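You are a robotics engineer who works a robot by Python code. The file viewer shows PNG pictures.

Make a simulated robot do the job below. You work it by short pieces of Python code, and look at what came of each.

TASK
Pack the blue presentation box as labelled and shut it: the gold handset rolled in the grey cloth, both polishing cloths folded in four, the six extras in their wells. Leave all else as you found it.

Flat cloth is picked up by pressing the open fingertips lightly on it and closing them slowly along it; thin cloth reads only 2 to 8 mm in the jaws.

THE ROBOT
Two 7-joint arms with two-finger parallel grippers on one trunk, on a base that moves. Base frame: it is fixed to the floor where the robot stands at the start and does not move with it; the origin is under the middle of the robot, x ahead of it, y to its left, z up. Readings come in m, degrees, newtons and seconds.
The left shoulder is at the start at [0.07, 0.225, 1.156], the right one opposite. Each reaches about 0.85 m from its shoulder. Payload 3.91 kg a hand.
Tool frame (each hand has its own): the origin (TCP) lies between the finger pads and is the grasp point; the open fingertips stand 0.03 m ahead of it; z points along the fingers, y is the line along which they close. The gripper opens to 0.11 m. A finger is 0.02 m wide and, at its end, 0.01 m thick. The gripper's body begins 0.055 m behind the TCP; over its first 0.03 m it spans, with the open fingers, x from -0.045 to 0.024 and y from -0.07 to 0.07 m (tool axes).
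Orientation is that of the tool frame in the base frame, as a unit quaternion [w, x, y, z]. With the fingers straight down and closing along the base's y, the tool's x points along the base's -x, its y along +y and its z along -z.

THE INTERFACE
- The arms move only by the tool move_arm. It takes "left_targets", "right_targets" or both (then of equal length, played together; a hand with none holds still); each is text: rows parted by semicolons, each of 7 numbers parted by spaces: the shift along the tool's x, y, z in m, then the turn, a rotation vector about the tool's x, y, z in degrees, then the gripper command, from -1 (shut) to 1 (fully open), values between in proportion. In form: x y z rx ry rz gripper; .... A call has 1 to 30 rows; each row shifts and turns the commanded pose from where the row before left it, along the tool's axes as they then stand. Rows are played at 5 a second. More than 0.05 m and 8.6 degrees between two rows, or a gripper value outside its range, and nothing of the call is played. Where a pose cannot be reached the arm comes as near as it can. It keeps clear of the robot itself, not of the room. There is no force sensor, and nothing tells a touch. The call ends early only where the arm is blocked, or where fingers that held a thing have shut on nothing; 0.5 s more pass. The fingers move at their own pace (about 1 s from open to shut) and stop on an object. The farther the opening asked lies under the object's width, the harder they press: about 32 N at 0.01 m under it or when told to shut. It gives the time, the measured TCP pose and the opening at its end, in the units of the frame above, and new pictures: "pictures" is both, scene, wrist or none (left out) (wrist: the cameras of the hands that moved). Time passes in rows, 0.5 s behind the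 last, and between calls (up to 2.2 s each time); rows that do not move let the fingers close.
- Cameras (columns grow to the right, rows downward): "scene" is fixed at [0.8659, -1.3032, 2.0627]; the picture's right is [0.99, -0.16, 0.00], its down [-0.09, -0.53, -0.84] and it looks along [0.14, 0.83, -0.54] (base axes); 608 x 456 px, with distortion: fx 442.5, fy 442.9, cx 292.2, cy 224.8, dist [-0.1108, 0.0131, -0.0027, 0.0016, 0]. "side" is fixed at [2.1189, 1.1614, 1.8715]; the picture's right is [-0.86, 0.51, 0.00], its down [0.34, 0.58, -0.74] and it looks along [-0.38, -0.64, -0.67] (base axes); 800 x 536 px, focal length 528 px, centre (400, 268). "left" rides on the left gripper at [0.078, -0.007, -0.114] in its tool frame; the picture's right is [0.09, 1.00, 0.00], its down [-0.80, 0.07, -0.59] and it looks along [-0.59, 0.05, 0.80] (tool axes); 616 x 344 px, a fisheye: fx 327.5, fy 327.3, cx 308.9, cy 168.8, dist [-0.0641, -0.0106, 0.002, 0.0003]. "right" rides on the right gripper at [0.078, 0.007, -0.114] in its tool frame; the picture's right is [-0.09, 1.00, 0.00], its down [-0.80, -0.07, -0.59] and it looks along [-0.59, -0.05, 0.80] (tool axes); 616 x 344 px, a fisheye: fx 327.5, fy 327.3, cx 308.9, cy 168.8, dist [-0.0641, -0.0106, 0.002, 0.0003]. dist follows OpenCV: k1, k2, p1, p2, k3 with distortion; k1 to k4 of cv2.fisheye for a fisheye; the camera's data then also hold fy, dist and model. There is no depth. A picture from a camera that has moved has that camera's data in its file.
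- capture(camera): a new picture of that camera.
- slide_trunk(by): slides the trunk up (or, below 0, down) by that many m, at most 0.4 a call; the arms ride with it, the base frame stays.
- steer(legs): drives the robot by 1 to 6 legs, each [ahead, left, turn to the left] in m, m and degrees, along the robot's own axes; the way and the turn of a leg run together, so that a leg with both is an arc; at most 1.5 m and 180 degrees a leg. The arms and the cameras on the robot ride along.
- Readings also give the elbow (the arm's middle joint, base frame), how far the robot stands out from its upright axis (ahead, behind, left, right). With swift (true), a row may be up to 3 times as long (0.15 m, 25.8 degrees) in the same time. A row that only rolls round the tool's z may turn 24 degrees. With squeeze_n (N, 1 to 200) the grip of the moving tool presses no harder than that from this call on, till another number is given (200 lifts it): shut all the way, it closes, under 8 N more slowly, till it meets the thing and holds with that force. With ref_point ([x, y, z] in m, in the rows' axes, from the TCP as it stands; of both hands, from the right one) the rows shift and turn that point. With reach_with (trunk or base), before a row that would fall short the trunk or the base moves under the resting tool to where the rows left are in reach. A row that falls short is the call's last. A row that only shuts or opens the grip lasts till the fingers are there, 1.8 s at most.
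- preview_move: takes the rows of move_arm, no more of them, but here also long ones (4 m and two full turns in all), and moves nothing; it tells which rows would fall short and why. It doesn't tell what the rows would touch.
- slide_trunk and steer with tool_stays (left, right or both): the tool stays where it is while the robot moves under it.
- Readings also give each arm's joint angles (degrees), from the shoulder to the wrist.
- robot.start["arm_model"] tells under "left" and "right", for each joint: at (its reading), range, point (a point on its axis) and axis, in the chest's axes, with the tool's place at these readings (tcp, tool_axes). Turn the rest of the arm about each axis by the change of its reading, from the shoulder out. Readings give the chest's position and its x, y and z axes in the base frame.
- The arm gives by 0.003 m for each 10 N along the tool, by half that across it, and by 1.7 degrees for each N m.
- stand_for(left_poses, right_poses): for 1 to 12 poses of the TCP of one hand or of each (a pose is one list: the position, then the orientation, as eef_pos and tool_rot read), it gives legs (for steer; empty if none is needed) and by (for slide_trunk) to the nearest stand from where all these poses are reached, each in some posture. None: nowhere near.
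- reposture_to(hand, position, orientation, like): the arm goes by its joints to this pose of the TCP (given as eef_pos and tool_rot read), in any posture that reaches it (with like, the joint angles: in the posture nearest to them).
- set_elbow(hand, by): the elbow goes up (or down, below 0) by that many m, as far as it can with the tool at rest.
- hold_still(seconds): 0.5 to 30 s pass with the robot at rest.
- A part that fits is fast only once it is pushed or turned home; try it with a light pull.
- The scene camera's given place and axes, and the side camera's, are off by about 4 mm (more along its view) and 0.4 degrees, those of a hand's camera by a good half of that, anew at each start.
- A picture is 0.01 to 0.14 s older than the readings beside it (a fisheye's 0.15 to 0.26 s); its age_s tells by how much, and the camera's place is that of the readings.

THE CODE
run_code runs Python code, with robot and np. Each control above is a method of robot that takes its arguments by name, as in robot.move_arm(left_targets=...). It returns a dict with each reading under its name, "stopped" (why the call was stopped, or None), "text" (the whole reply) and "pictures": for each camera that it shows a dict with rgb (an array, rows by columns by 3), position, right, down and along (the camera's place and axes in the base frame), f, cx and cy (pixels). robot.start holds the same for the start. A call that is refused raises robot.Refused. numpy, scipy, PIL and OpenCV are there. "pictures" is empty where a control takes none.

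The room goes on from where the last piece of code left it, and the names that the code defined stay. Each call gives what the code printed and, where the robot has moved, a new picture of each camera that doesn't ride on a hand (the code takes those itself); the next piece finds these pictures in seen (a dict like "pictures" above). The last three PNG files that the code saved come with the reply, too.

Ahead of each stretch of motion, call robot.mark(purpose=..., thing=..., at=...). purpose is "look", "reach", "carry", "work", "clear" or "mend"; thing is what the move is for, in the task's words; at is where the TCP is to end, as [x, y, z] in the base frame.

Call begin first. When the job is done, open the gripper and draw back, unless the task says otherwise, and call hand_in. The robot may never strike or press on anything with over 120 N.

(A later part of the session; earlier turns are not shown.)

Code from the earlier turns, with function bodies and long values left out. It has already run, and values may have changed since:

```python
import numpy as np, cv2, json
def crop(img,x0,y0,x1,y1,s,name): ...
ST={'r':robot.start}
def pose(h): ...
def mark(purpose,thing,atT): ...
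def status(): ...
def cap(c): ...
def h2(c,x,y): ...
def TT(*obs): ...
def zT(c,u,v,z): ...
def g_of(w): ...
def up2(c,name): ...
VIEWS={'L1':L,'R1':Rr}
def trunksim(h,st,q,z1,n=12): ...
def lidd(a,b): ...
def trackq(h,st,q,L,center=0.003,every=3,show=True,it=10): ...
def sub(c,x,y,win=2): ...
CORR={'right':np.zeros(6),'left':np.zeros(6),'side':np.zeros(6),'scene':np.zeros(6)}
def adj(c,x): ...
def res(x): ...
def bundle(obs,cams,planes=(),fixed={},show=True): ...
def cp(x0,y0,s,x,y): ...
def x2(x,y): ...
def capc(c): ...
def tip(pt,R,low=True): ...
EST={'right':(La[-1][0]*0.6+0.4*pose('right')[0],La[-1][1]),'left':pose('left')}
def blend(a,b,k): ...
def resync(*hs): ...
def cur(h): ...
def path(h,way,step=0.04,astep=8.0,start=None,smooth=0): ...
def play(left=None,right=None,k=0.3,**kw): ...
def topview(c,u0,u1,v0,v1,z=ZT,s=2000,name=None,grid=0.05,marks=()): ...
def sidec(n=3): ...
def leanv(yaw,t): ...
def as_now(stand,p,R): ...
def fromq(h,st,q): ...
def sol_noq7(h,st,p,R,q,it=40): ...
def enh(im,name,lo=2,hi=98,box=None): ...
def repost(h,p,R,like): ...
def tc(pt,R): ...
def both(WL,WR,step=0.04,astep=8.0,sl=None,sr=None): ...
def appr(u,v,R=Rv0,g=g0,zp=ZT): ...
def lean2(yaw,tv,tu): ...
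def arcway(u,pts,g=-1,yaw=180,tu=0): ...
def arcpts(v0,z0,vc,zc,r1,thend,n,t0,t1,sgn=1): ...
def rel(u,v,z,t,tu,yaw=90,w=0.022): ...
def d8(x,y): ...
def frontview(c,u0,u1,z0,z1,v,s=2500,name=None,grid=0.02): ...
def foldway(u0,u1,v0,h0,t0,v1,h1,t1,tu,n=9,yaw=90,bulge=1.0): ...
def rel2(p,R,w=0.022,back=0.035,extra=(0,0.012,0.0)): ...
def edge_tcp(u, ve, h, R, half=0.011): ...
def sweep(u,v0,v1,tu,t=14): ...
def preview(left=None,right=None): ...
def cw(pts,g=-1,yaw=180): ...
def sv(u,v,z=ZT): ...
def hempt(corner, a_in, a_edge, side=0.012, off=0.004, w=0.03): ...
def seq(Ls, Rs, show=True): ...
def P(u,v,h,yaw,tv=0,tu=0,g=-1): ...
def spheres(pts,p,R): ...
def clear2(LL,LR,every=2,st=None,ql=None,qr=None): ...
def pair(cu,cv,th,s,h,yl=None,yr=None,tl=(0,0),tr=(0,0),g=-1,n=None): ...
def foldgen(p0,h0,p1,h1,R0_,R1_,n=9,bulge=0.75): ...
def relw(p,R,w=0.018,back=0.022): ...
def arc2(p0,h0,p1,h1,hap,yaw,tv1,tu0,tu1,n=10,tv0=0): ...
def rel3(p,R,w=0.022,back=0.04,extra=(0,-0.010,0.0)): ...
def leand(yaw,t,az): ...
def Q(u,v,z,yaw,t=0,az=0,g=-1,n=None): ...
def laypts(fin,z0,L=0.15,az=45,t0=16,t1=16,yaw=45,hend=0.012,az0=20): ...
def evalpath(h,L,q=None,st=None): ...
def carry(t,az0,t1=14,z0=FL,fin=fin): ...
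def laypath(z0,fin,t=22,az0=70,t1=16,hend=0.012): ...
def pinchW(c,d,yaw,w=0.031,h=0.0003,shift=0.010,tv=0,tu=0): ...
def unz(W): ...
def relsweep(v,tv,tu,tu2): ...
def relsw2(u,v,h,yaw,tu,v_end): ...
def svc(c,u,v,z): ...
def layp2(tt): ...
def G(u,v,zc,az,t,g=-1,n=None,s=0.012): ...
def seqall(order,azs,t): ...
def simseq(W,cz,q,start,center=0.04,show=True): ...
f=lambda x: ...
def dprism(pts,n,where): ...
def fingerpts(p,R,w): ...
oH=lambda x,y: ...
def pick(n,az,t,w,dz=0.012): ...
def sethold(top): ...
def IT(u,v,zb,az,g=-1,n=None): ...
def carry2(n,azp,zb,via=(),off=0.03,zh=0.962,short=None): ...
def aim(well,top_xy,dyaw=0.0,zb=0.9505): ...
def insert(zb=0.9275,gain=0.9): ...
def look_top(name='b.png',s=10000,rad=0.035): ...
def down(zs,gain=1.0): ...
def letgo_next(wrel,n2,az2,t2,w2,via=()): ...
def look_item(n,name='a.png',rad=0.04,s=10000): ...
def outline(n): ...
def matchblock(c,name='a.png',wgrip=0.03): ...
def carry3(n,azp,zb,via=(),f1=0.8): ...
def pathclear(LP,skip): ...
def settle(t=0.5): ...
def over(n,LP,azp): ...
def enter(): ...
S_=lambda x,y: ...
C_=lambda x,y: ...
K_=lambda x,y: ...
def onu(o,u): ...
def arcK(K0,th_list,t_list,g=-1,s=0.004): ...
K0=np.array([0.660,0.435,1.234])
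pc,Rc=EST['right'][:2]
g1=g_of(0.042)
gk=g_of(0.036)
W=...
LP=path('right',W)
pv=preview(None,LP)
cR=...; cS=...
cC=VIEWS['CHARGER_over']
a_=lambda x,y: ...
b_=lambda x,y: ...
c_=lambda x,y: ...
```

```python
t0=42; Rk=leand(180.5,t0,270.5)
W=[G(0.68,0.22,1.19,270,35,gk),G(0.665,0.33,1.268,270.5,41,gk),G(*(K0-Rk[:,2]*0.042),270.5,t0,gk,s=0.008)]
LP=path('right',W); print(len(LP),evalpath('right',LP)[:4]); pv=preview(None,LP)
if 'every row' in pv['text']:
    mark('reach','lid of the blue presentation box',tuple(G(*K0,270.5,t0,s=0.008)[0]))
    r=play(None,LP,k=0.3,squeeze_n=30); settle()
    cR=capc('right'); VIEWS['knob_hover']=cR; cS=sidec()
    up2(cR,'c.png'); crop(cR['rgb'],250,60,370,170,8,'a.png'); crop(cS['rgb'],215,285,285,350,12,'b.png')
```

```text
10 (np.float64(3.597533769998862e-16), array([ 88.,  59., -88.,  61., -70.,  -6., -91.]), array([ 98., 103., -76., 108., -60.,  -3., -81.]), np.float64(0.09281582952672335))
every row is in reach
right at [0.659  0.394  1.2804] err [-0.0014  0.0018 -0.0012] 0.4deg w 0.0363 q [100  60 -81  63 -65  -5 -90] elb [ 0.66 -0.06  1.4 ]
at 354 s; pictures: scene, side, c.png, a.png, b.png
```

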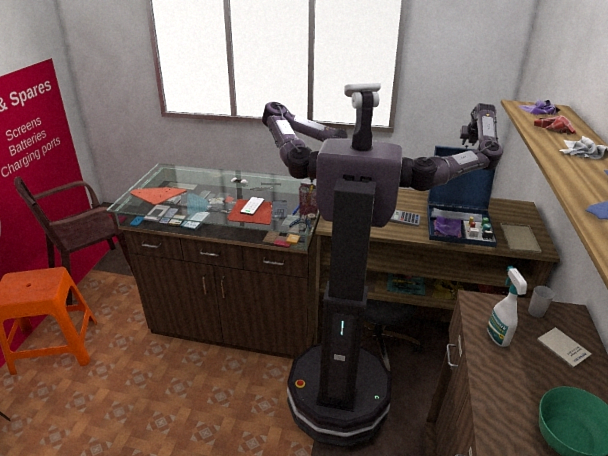

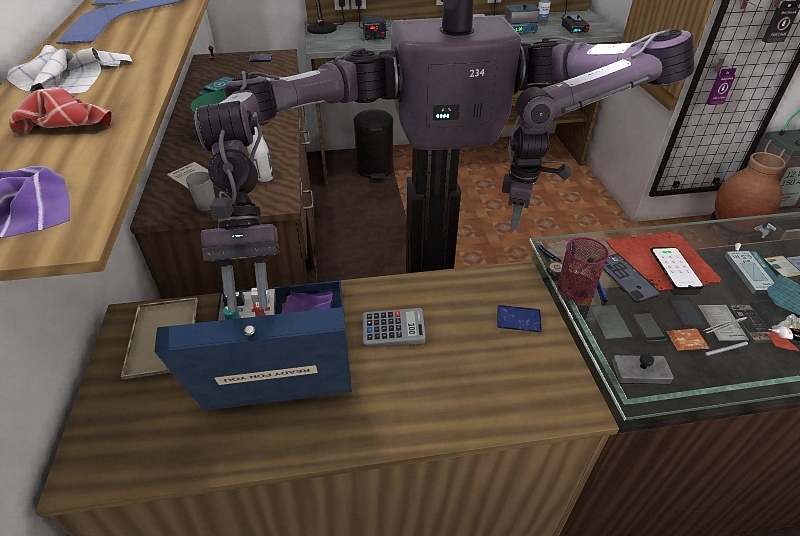

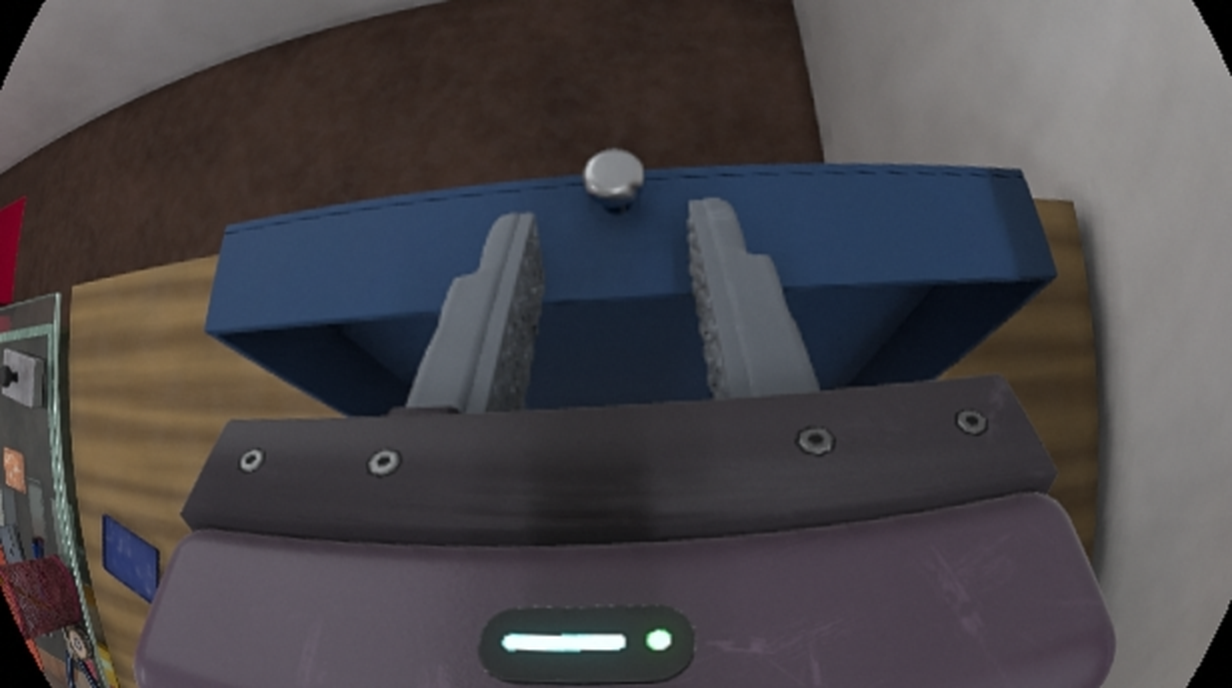

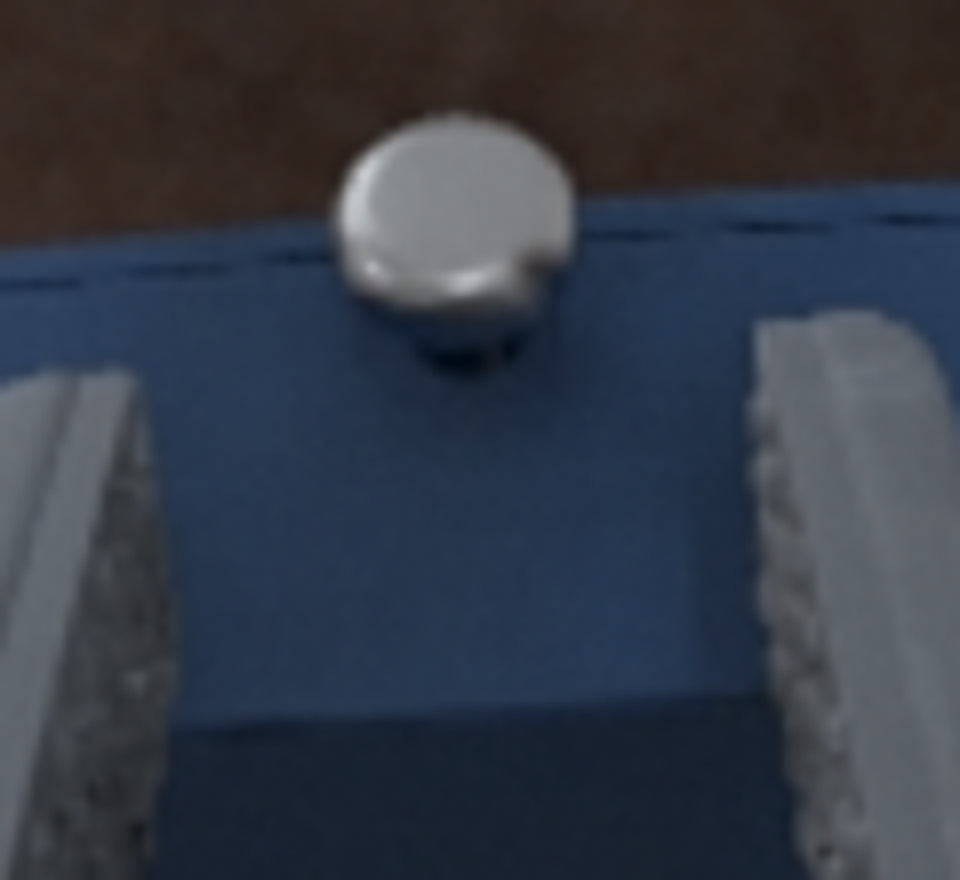

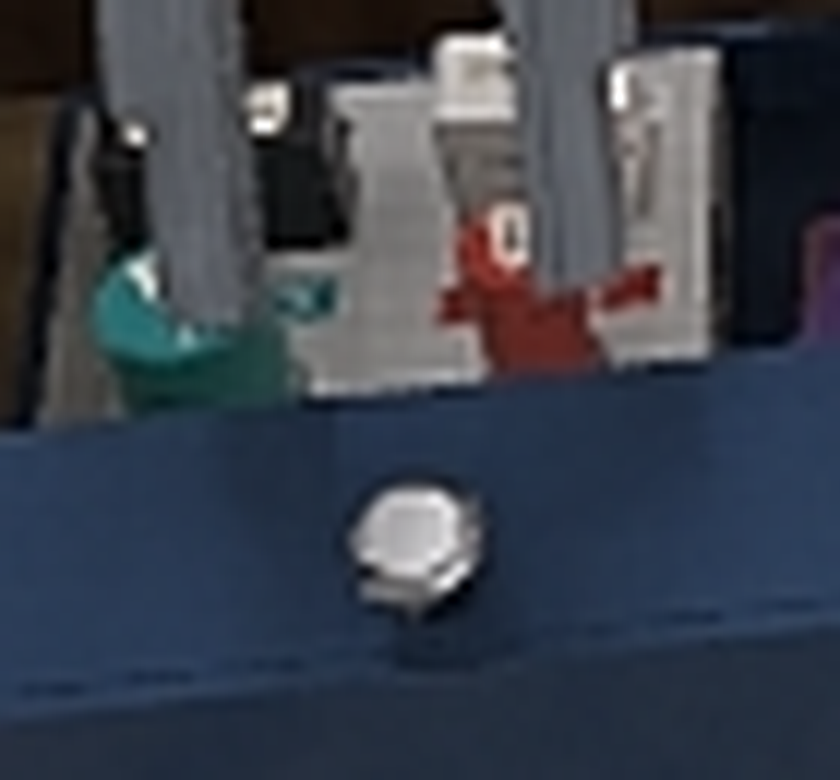

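```python
kR=lambda x,y:(cR,*cp(250,60,8,x,y)); kS=lambda x,y:(cS,*cp(215,285,12,x,y)); S_=lambda x,y:(cS,*cp(140,280,5,x,y))
print('head top',TT(kR(455,200),kS(410,530)),'head mid',TT(kR(456,228),kS(417,545)))
c1,_=TT(h2(cR,205,332),S_(1012,135)); c2,_=TT(h2(cR,1056,276),S_(86,238)); c3,_=TT(h2(cR,226,226),S_(1026,253)); c4,_=TT(h2(cR,1022,169),S_(73,357))
print(c1,c2,c3,c4,np.linalg.norm(c2-c1),np.linalg.norm(c4-c3),np.linalg.norm(c3-c1),np.linalg.norm(c4-c2))
print('outer low',onu(S_(323,655),c4[0]+0.001),onu(S_(1058,558),c3[0]+0.001))
print('stem base',zT(*kR(468,340),1.218))
# hinge pin from two earlier hand-camera pictures
print(ST['r']['right_eef_pos'],pose('right')[0],EST['right'][0])
up2(VIEWS['box_after_purple'],'a.png'); up2(VIEWS['gel_over'],'b.png')
```

```text
head top (array([0.6591, 0.4389, 1.2408]), [0.0005, 0.0005]) head mid (array([0.6589, 0.4381, 1.2369]), [0.0005, 0.0005])
[0.5109 0.4018 1.2317] [0.8086 0.4054 1.2299] [0.5095 0.4439 1.22  ] [0.8074 0.4471 1.2208] 0.29774464127507444 0.29793134117175796 0.04374403702386178 0.042681278792074
outer low [0.8084 0.374  0.942 ] [0.5105 0.4252 1.0227]
stem base [0.658  0.4352 1.218 ]
[2.0226, 0.5212, 1.2802] [0.6591 0.3941 1.2802] [0.66   0.3927 1.2812]
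at 354 s; pictures: a.png, b.png
```

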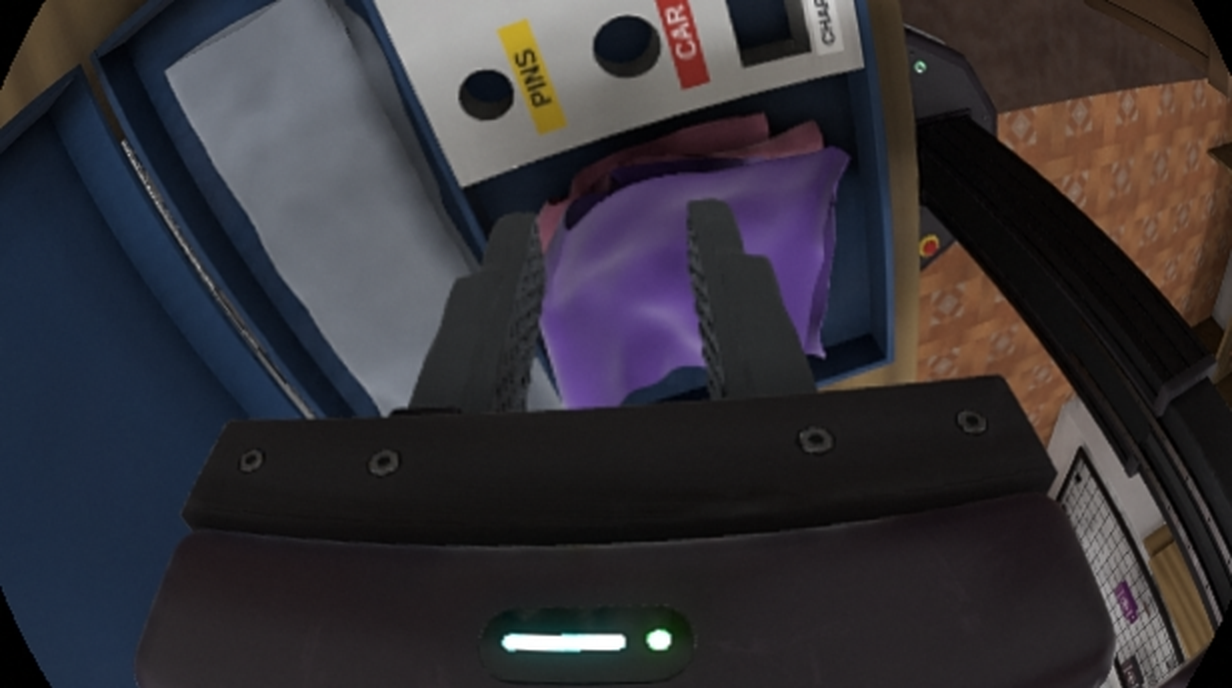

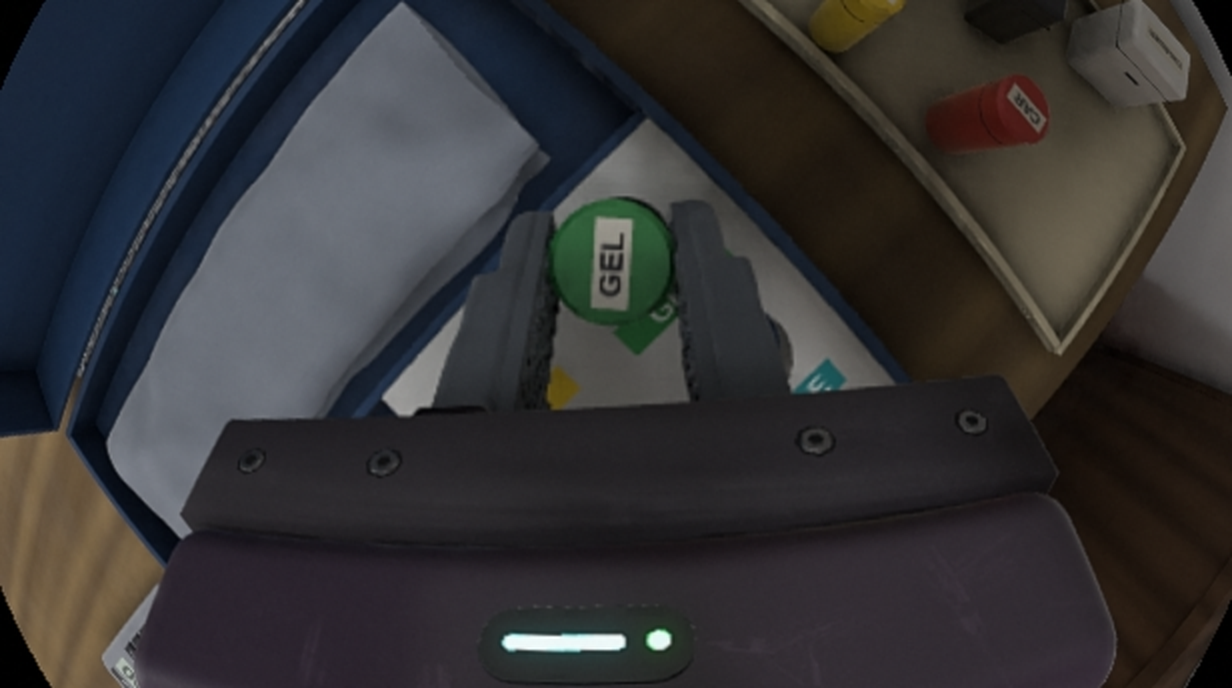

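```python
A_,B_=VIEWS['box_after_purple'],VIEWS['gel_over']
for z in (0.946,0.949,0.952):
    print(z,[zT(*h2(A_,*x),z)[:2].round(4).tolist() for x in[(124,143),(200,280),(308,412)]],[zT(*h2(B_,*x),z)[:2].round(4).tolist() for x in[(83,372),(160,190),(300,3)]],'box corner',zT(*h2(A_,93,55),z)[:2].round(4),zT(*h2(B_,67,434),z)[:2].round(4),'lid corner',zT(*h2(A_,81,64),z)[:2].round(4),zT(*h2(B_,60,428),z)[:2].round(4))
K0=np.array([0.659,0.438,1.237]); HG=np.array([0.330,0.949]); d=K0[1:]-HG; print('radius',np.linalg.norm(d))
rim=np.array([0.4036,1.2308])-HG; print('open angle',np.degrees(np.arctan2(rim[1],-rim[0])),np.linalg.norm(rim))
W=arcK(K0,[104.6],[50],s=0.008); print(W[0][0]+W[0][1][:,2]*0.022)
```

```text
0.946 [[0.7631, 0.333], [0.6868, 0.3363], [0.5954, 0.3316]] [[0.5545, 0.3284], [0.6594, 0.3345], [0.7533, 0.3324]] box corner [0.808  0.3273] [0.5099 0.3243] lid corner [0.8091 0.3361] [0.5068 0.331 ]
0.949 [[0.7632, 0.3304], [0.6879, 0.3337], [0.5978, 0.329]] [[0.5579, 0.3262], [0.6612, 0.3323], [0.7537, 0.3302]] box corner [0.8075 0.3248] [0.514  0.3222] lid corner [0.8086 0.3335] [0.5108 0.3288]
0.952 [[0.7633, 0.3278], [0.6891, 0.331], [0.6002, 0.3264]] [[0.5612, 0.3241], [0.663, 0.33], [0.7542, 0.328]] box corner [0.807  0.3223] [0.518  0.3202] lid corner [0.8081 0.3309] [0.5149 0.3266]
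radius 0.30758413483143127
open angle 104.63742628616717 0.29125281114523166
[0.6627 0.0241 0.9809]
at 354 s; pictures: none, as the robot has not moved
```

```python
HG=np.array([0.3297,0.949]); K0=np.array([0.6592,0.438,1.237]); SK=0.007
W=[G(*(K0-Rk[:,2]*0.018),270.5,t0,g_of(0.032),1,s=SK),G(*(K0-Rk[:,2]*0.004),270.5,t0,g_of(0.030),1,s=SK),G(*K0,270.5,t0,g_of(0.028),1,s=SK),G(*K0,270.5,t0,-1,1,s=SK)]
LP=path('right',W); pv=preview(None,LP)
if 'every row' in pv['text']:
    r=play(None,LP,k=0)
    cR=capc('right'); cS=sidec(); crop(cR['rgb'],250,60,370,170,8,'a.png'); crop(cS['rgb'],215,285,285,350,12,'b.png')
```

```text
every row is in reach
right at [0.6591 0.423  1.2531] err [-0.0002  0.0004 -0.001 ] 0.3deg w 0.0172 q [ 97  55 -82  55 -61  -4 -92] elb [ 0.64 -0.04  1.39]
at 355 s; pictures: scene, side, a.png, b.png
```

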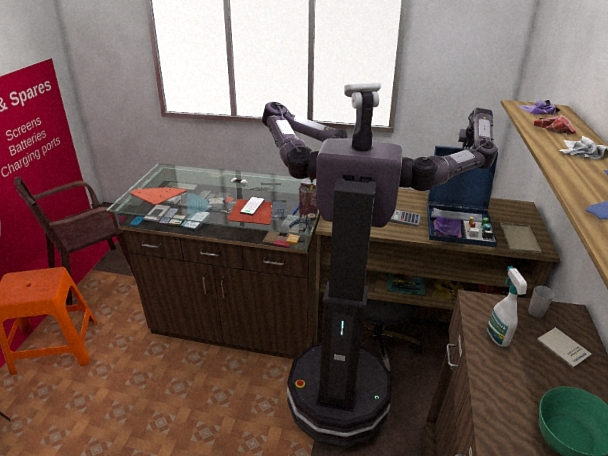

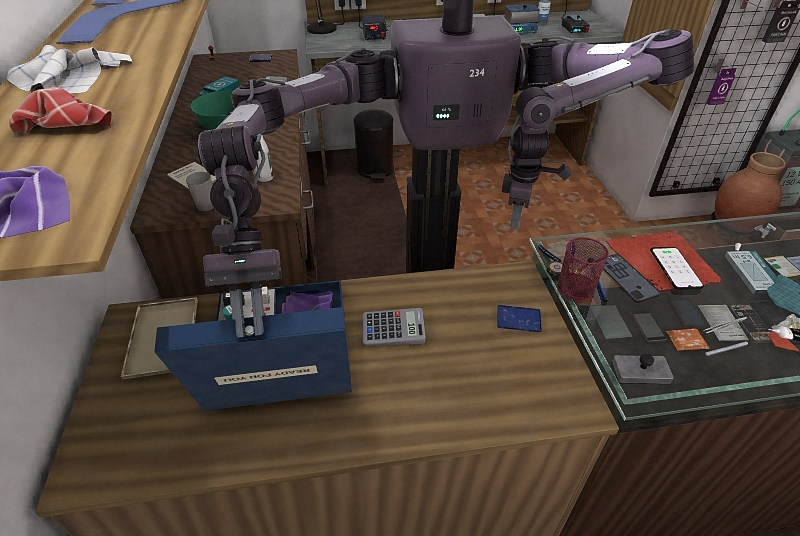

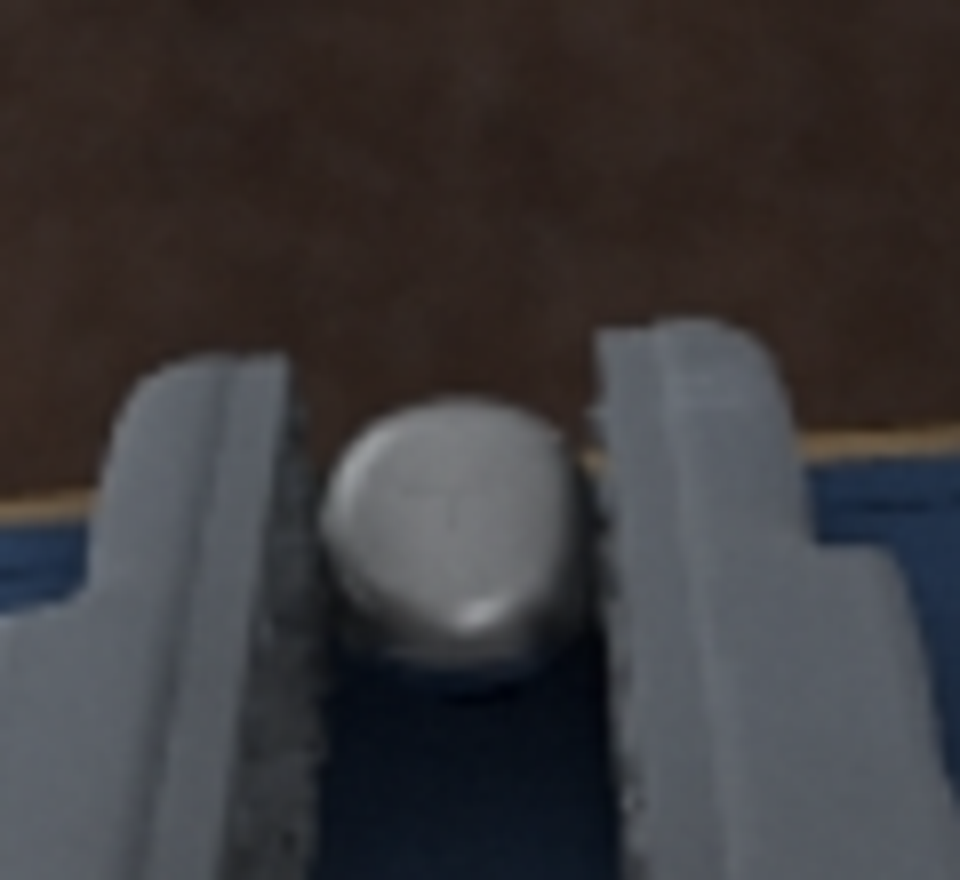

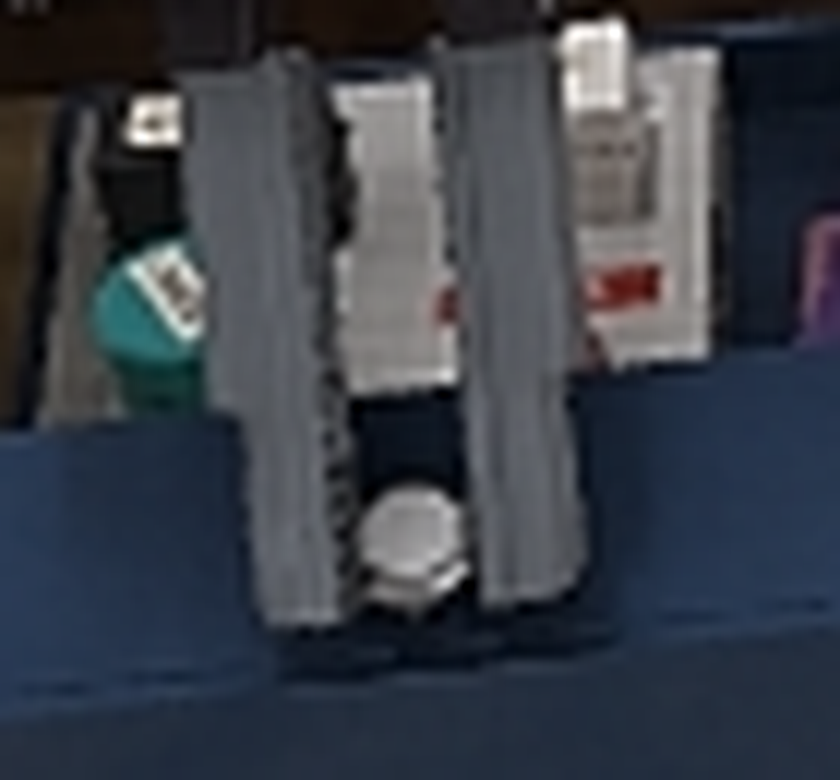

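```python
TH_END=104.6; tof=lambda th: 42+10*np.array(th)/TH_END
th=[1.5,4.5,9,14,19,23]
LP=path('right',arcK(K0,th,tof(th),s=SK))
full=arcK(K0,np.linspace(28,105.3,14),tof(np.linspace(28,105.3,14)),s=SK); pv=preview(None,LP+[w[:3] for w in full])
if 'every row' in pv['text']:
    mark('work','lid of the blue presentation box',tuple(full[-1][0]))
    r=play(None,LP,k=0)
    cR=capc('right'); cS=sidec(); crop(cR['rgb'],250,60,370,170,8,'a.png'); crop(cS['rgb'],130,240,370,420,4,'b.png')
```

```text
every row is in reach
right at [0.6602 0.3003 1.2724] err [-0.0003 -0.0005 -0.0005] 0.4deg w 0.0172 q [ 95  80 -77  92 -64  -7 -81] elb [ 0.7  -0.16  1.38]
at 357 s; pictures: scene, side, a.png, b.png
```

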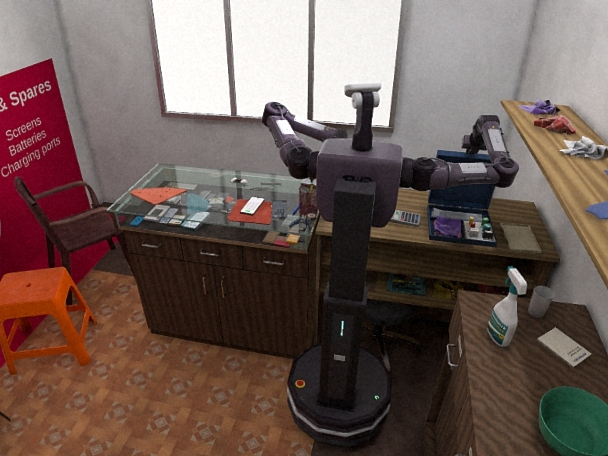

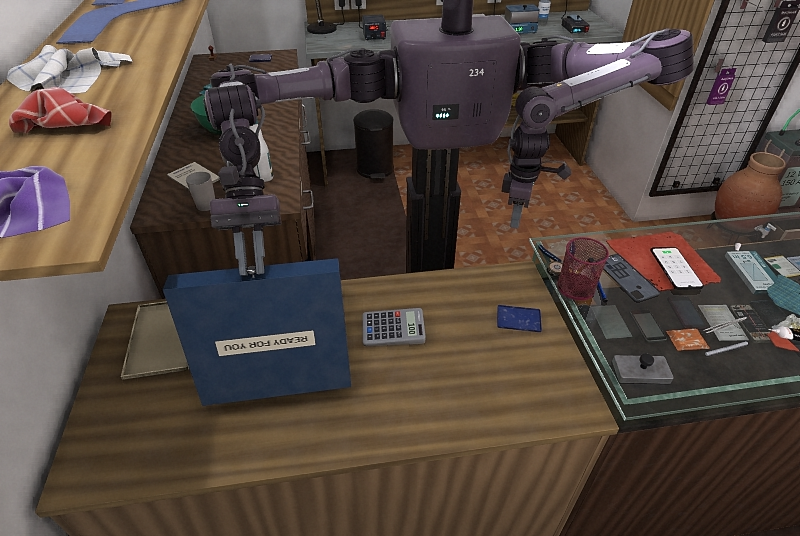

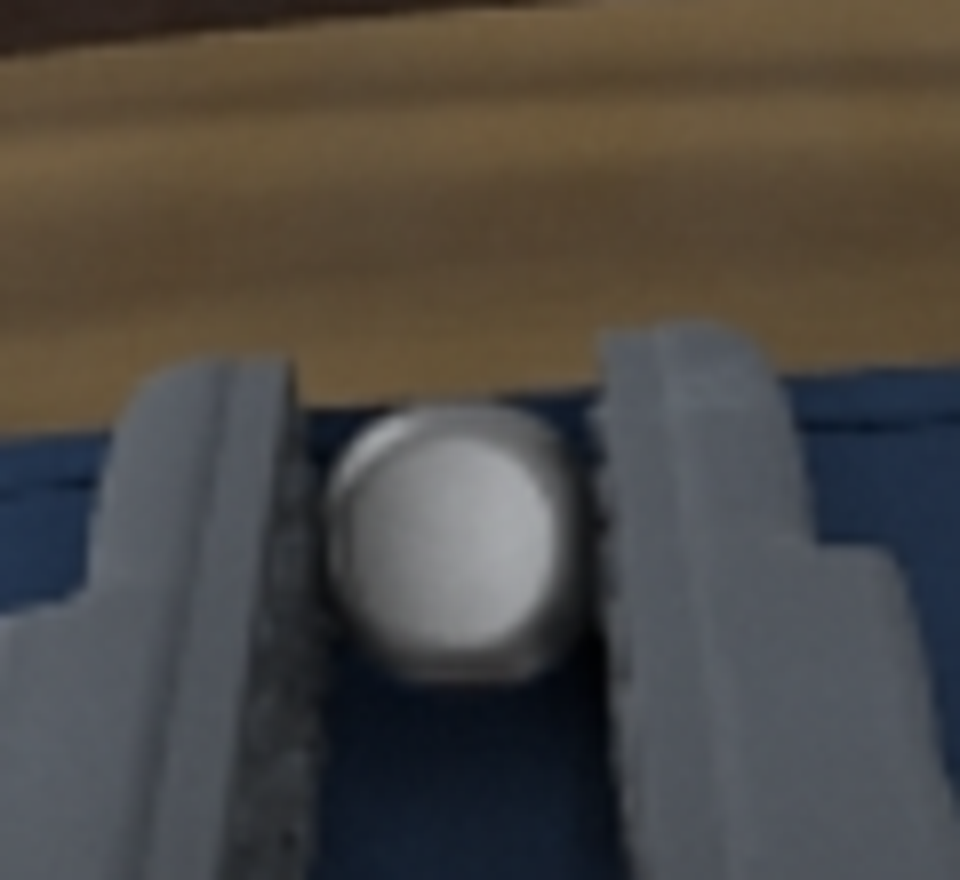

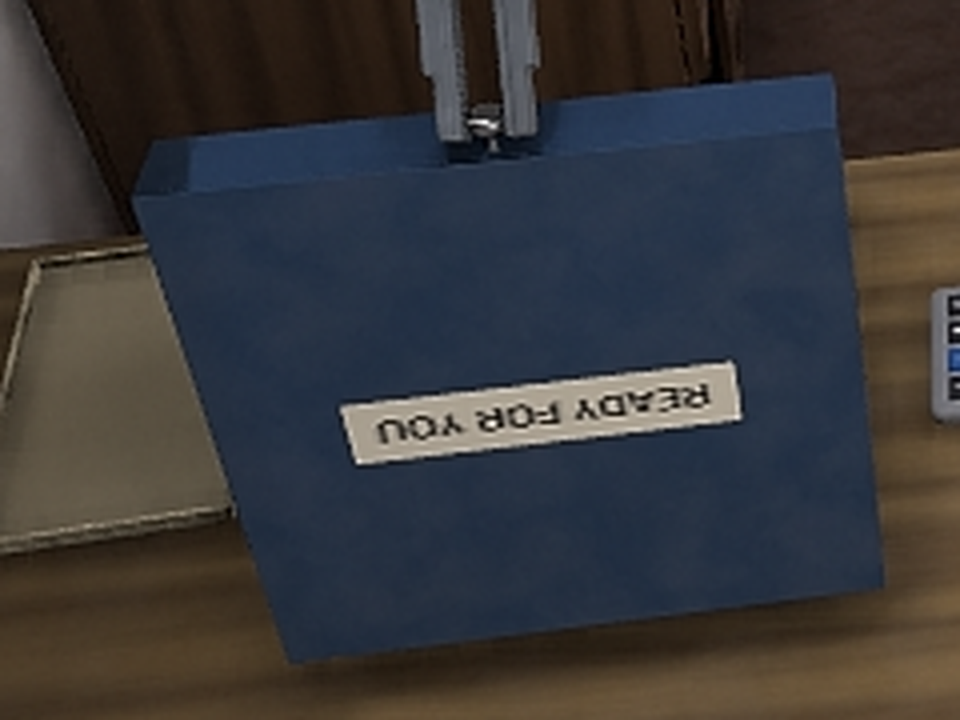

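```python
print(K0,HG,SK)
print(status() if True else '')
```

```text
[0.6592 0.438  1.237 ] [0.3297 0.949 ] 0.007
t 357.1 base [ 0.185 -0.295 90.2  ] chest z 1.3654
left [0.0713 0.0297 1.1104] z [ 0.002 -0.    -1.   ] x [-0.91  0.42 -0.  ] w 0.0304 q [114.3, 36.5, -112.3, 134.2, -71.1, 8.6, 70.4] elb [-0.21  0.    1.46]
right [0.6602 0.3003 1.2724] z [-0.004  0.698 -0.716] x [-0.    0.72  0.7 ] w 0.0172 q [94.8, 80.5, -76.6, 91.6, -64.3, -6.7, -81.2] elb [ 0.7  -0.16  1.38]
None
at 357 s; pictures: none, as the robot has not moved
```

```python
print(tof(23), tof(104.6))
ths=list(np.arange(28,96,5.0))+[96.5,98.5]
print(ths)
W=arcK(K0,ths,[tof(t) for t in ths],s=SK)
LP=path('right',W)
print(len(LP))
pv=preview(None,LP); print(pv['text'][:300])
for w in W[::3]+[W[-1]]: print(w[0].round(4), w[1][:,2].round(3))
from PIL import Image
a=robot.capture(camera='side'); 
print(a.keys())
Image.fromarray(a['pictures']['side']['rgb']).resize((1600,1072)).save('side_now.png')
```

```text
44.19885277246654 52.0
[np.float64(28.0), np.float64(33.0), np.float64(38.0), np.float64(43.0), np.float64(48.0), np.float64(53.0), np.float64(58.0), np.float64(63.0), np.float64(68.0), np.float64(73.0), np.float64(78.0), np.float64(83.0), np.float64(88.0), np.float64(93.0), 96.5, 98.5]
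16
every row is in reach
every row is in reach
[0.6607 0.2739 1.2705] [-0.006  0.703 -0.711]
[0.6614 0.1959 1.2494] [-0.006  0.721 -0.693]
[0.662  0.1259 1.209 ] [-0.006  0.738 -0.675]
[0.6625 0.0686 1.1519] [-0.007  0.754 -0.656]
[0.6629 0.0279 1.0819] [-0.007  0.771 -0.637]
[0.663  0.0109 1.0279] [-0.007  0.782 -0.624]
[0.663  0.0109 1.0279] [-0.007  0.782 -0.624]
dict_keys(['stopped', 'text', 'taken', 'pictures'])
at 357 s; pictures: scene, side, side_now.png
```

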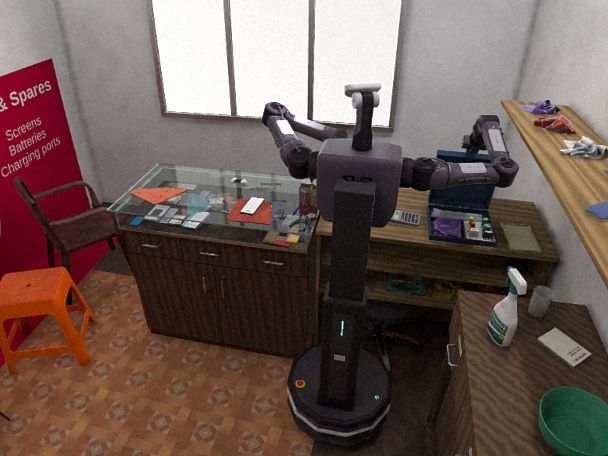

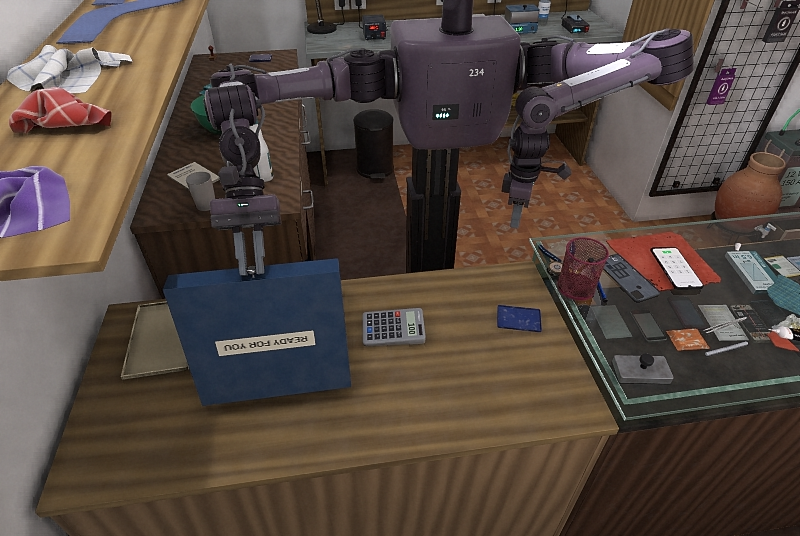

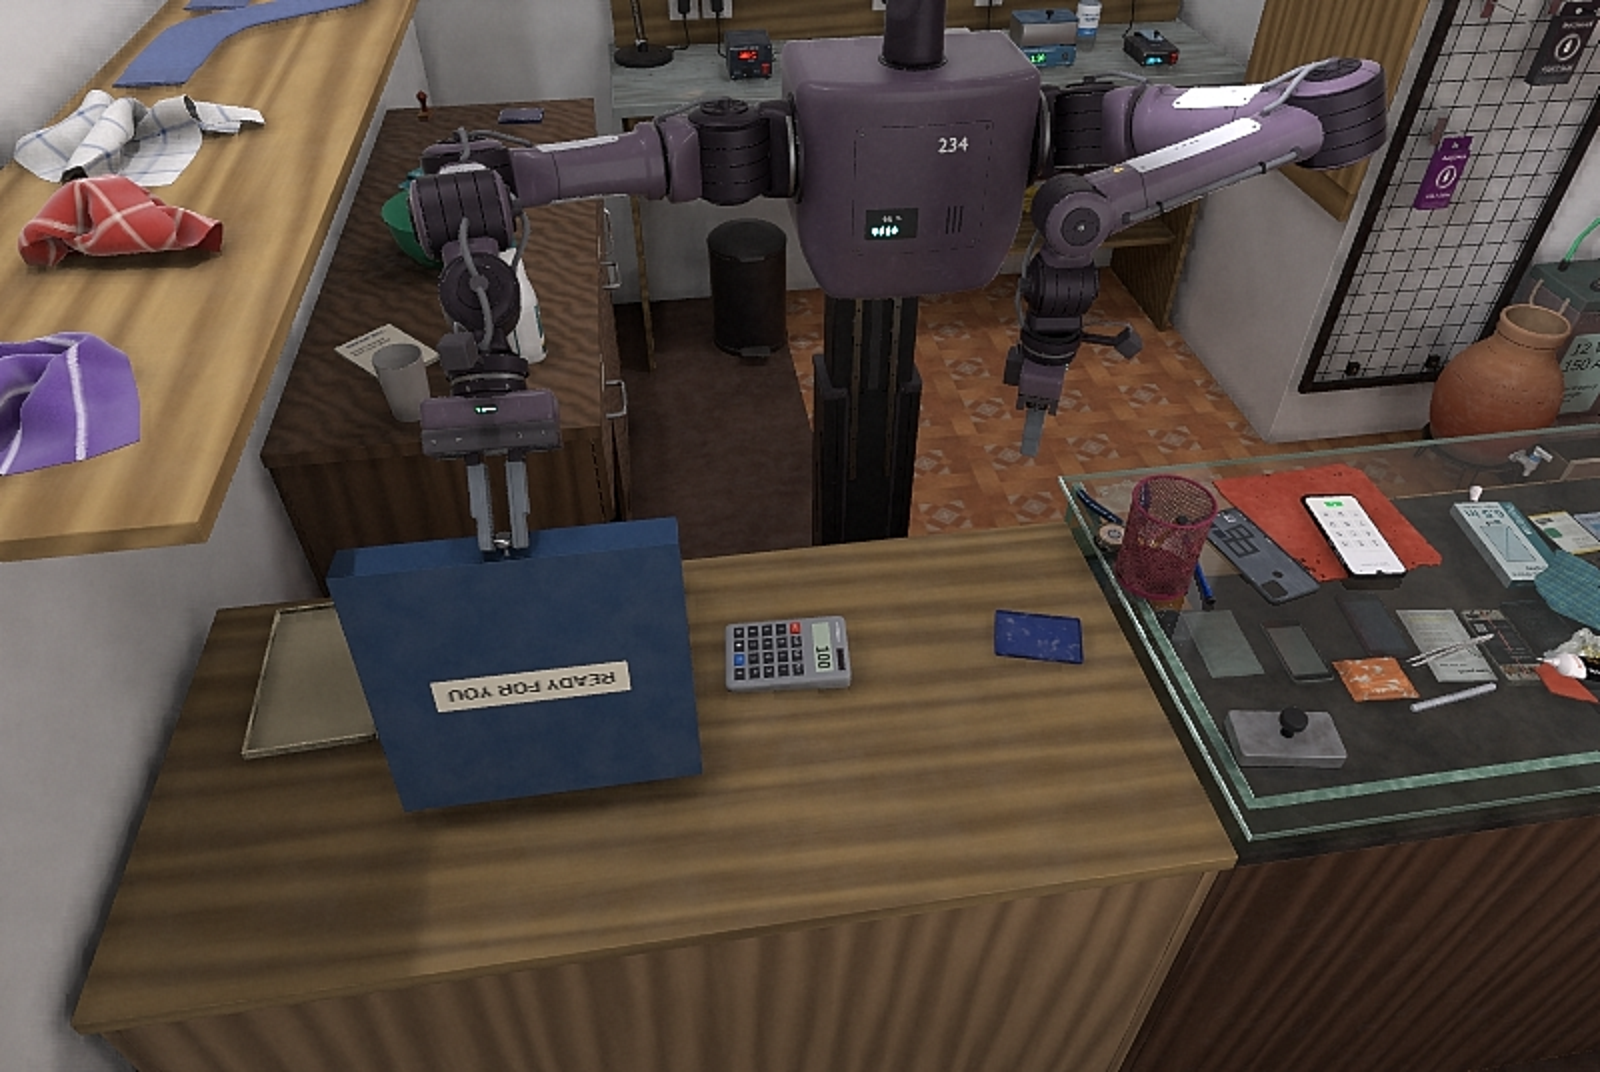

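```python
mark('work','lid of the blue presentation box',G(0.663,0.023,0.981,270.5,52,s=SK)[0])
r=play(None,LP,k=0,pictures='wrist')
status()
Image.fromarray(r['pictures']['right']['rgb']).resize((1232,688)).save('r_lid.png')
```

```text
right at [0.6624 0.0119 1.0264] err [-0.0006  0.0011 -0.0015] 0.1deg w 0.0172 q [  81  132 -129  125    1    1 -115] elb [ 0.65 -0.41  1.38]
t 360.7 base [ 0.185 -0.295 90.2  ] chest z 1.3653
left [0.0709 0.0303 1.1102] z [ 0.002 -0.    -1.   ] x [-0.91  0.42 -0.  ] w 0.0304 q [113.9, 36.6, -112.0, 133.9, -71.5, 8.6, 70.1] elb [-0.21  0.01  1.46]
right [0.6624 0.0119 1.0264] z [-0.007  0.783 -0.622] x [-0.    0.62  0.78] w 0.0172 q [81.3, 131.6, -128.9, 124.8, 1.2, 0.6, -114.7] elb [ 0.65 -0.41  1.38]
at 361 s; pictures: scene, side, r_lid.png
```

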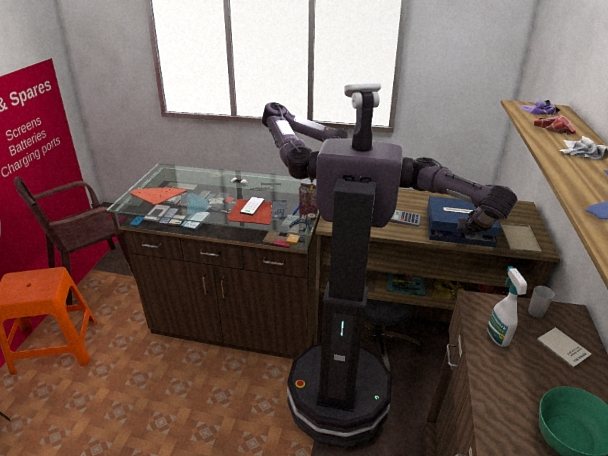

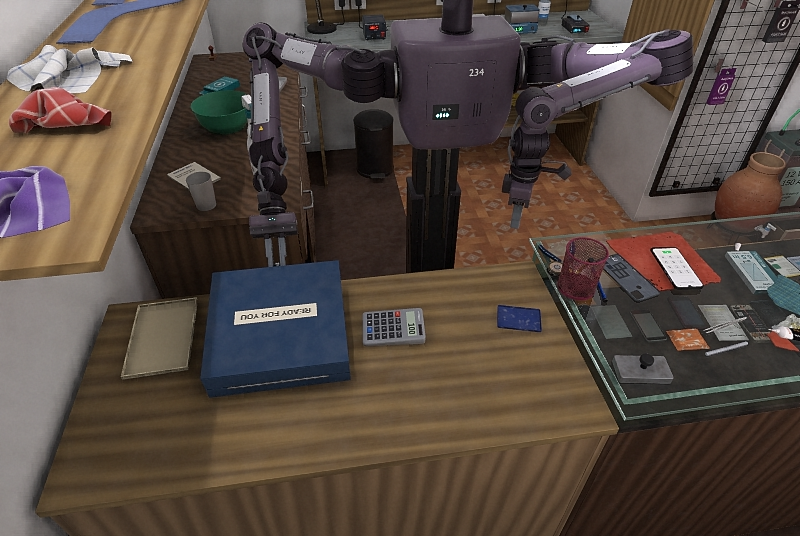

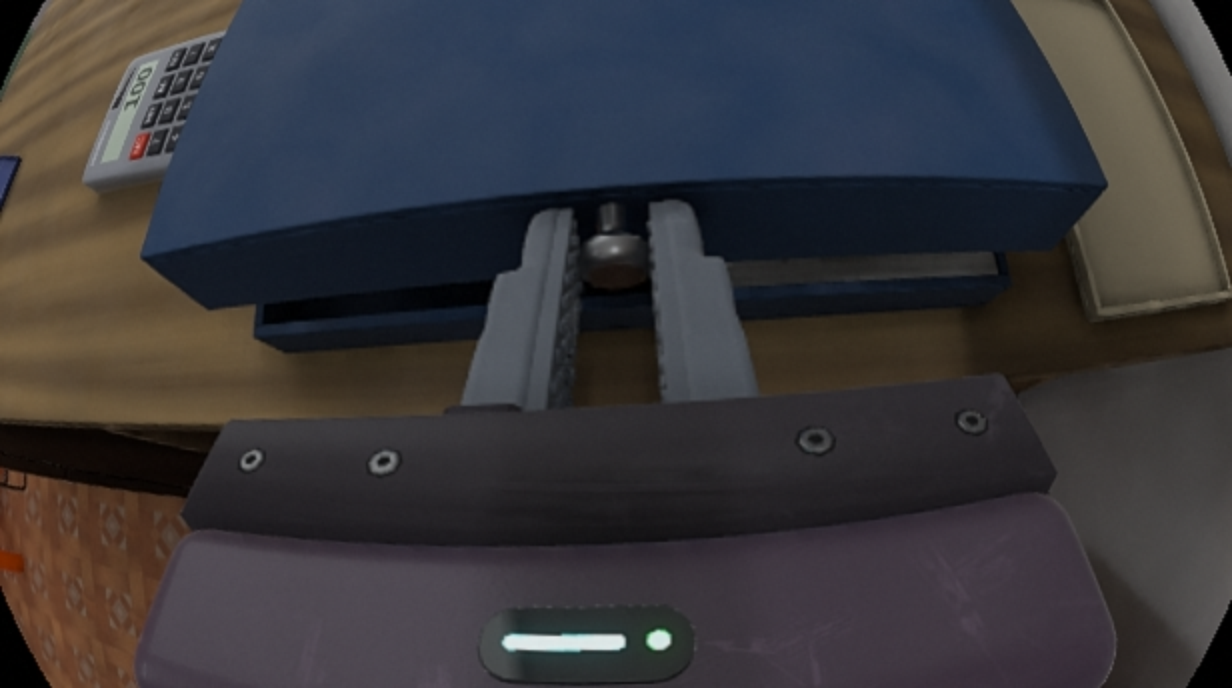

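```python
ths=[101,103,104.3,105.0]
W=arcK(K0,ths,[tof(t) for t in ths],s=SK)
LP=path('right',W); print(len(LP))
r=play(None,LP,k=0,pictures='wrist')
status()
Image.fromarray(r['pictures']['right']['rgb']).resize((1232,688)).save('r_lid.png')
```

```text
4
right at [0.6623 0.007  0.9964] err [-0.0008  0.0017  0.0032] 0.9deg w 0.0172 q [  85  128 -138  120    8    2 -117] elb [ 0.65 -0.4   1.37]
t 361.8 base [ 0.185 -0.295 90.2  ] chest z 1.3654
left [0.0708 0.0298 1.11  ] z [ 0.002 -0.    -1.   ] x [-0.91  0.42 -0.  ] w 0.0304 q [113.8, 36.4, -112.0, 133.7, -71.4, 8.6, 70.1] elb [-0.2   0.01  1.46]
right [0.6623 0.007  0.9964] z [-0.004  0.798 -0.603] x [-0.01  0.6   0.8 ] w 0.0172 q [84.6, 128.0, -137.9, 120.3, 8.4, 1.7, -117.4] elb [ 0.65 -0.4   1.37]
at 362 s; pictures: scene, side, r_lid.png
```

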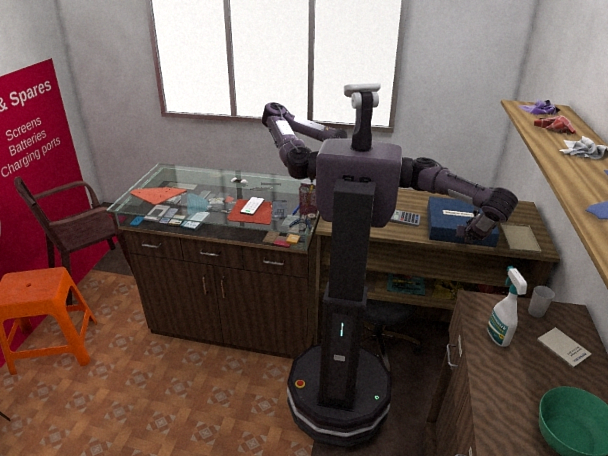

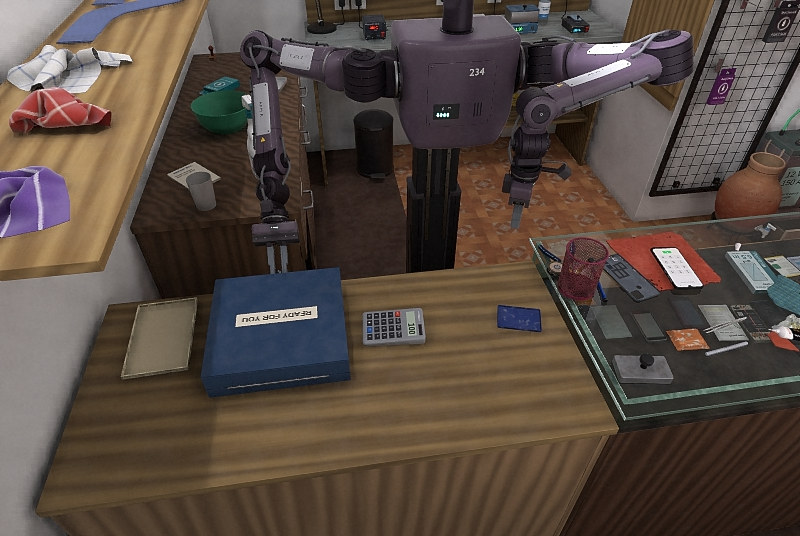

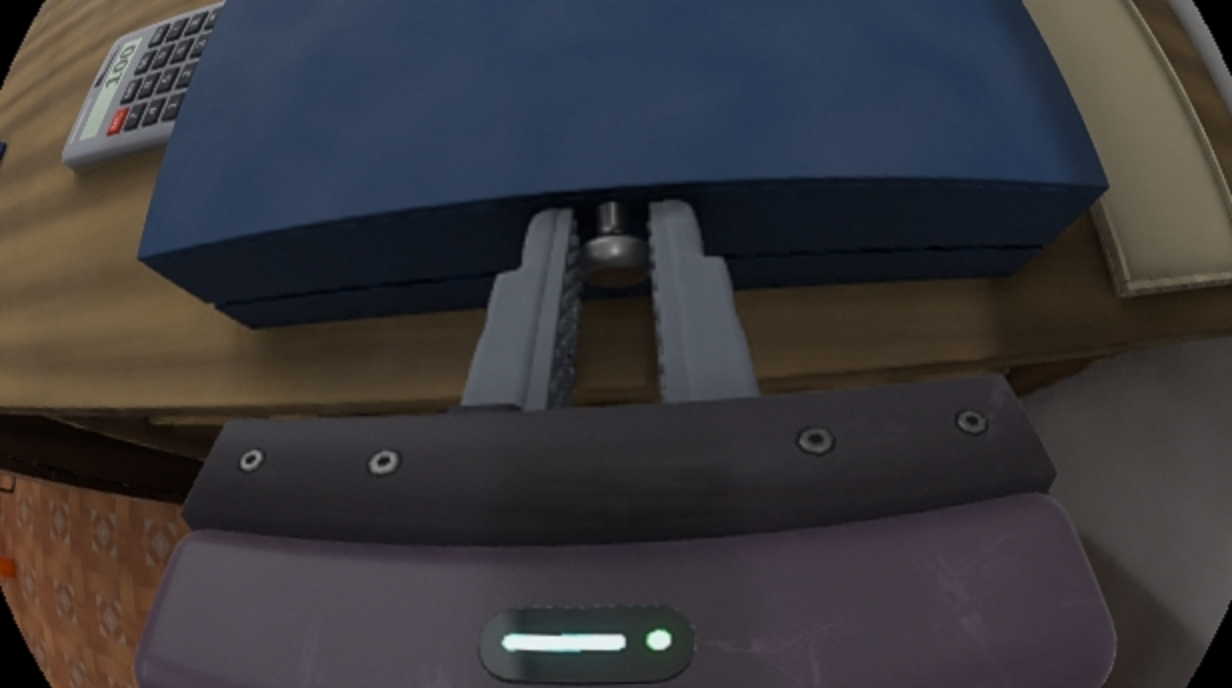

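```python
a=robot.capture(camera='right'); im=a['pictures']['right']; rgb=im['rgb']
import cv2
g=np.clip((rgb.astype(float)/255)**0.6*255*1.3,0,255).astype(np.uint8)
L=cv2.resize(g[110:175,55:245],None,fx=7,fy=7,interpolation=cv2.INTER_CUBIC)
R_=cv2.resize(g[85:150,370:560],None,fx=7,fy=7,interpolation=cv2.INTER_CUBIC)
Image.fromarray(np.vstack([L,R_])).save('seam.png')
s=robot.capture(camera='side')['pictures']['side']['rgb']
Image.fromarray(cv2.resize(s[250:410,180:380],None,fx=6,fy=6,interpolation=cv2.INTER_CUBIC)).save('side_z.png')
s=robot.capture(camera='scene')['pictures']['scene']['rgb']
s=np.clip((s.astype(float)/255)**0.7*255*1.2,0,255).astype(np.uint8)
Image.fromarray(cv2.resize(s[180:260,410:530],None,fx=10,fy=10,interpolation=cv2.INTER_CUBIC)).save('scene_z.png')
```

```text
at 362 s; pictures: seam.png, side_z.png, scene_z.png
```

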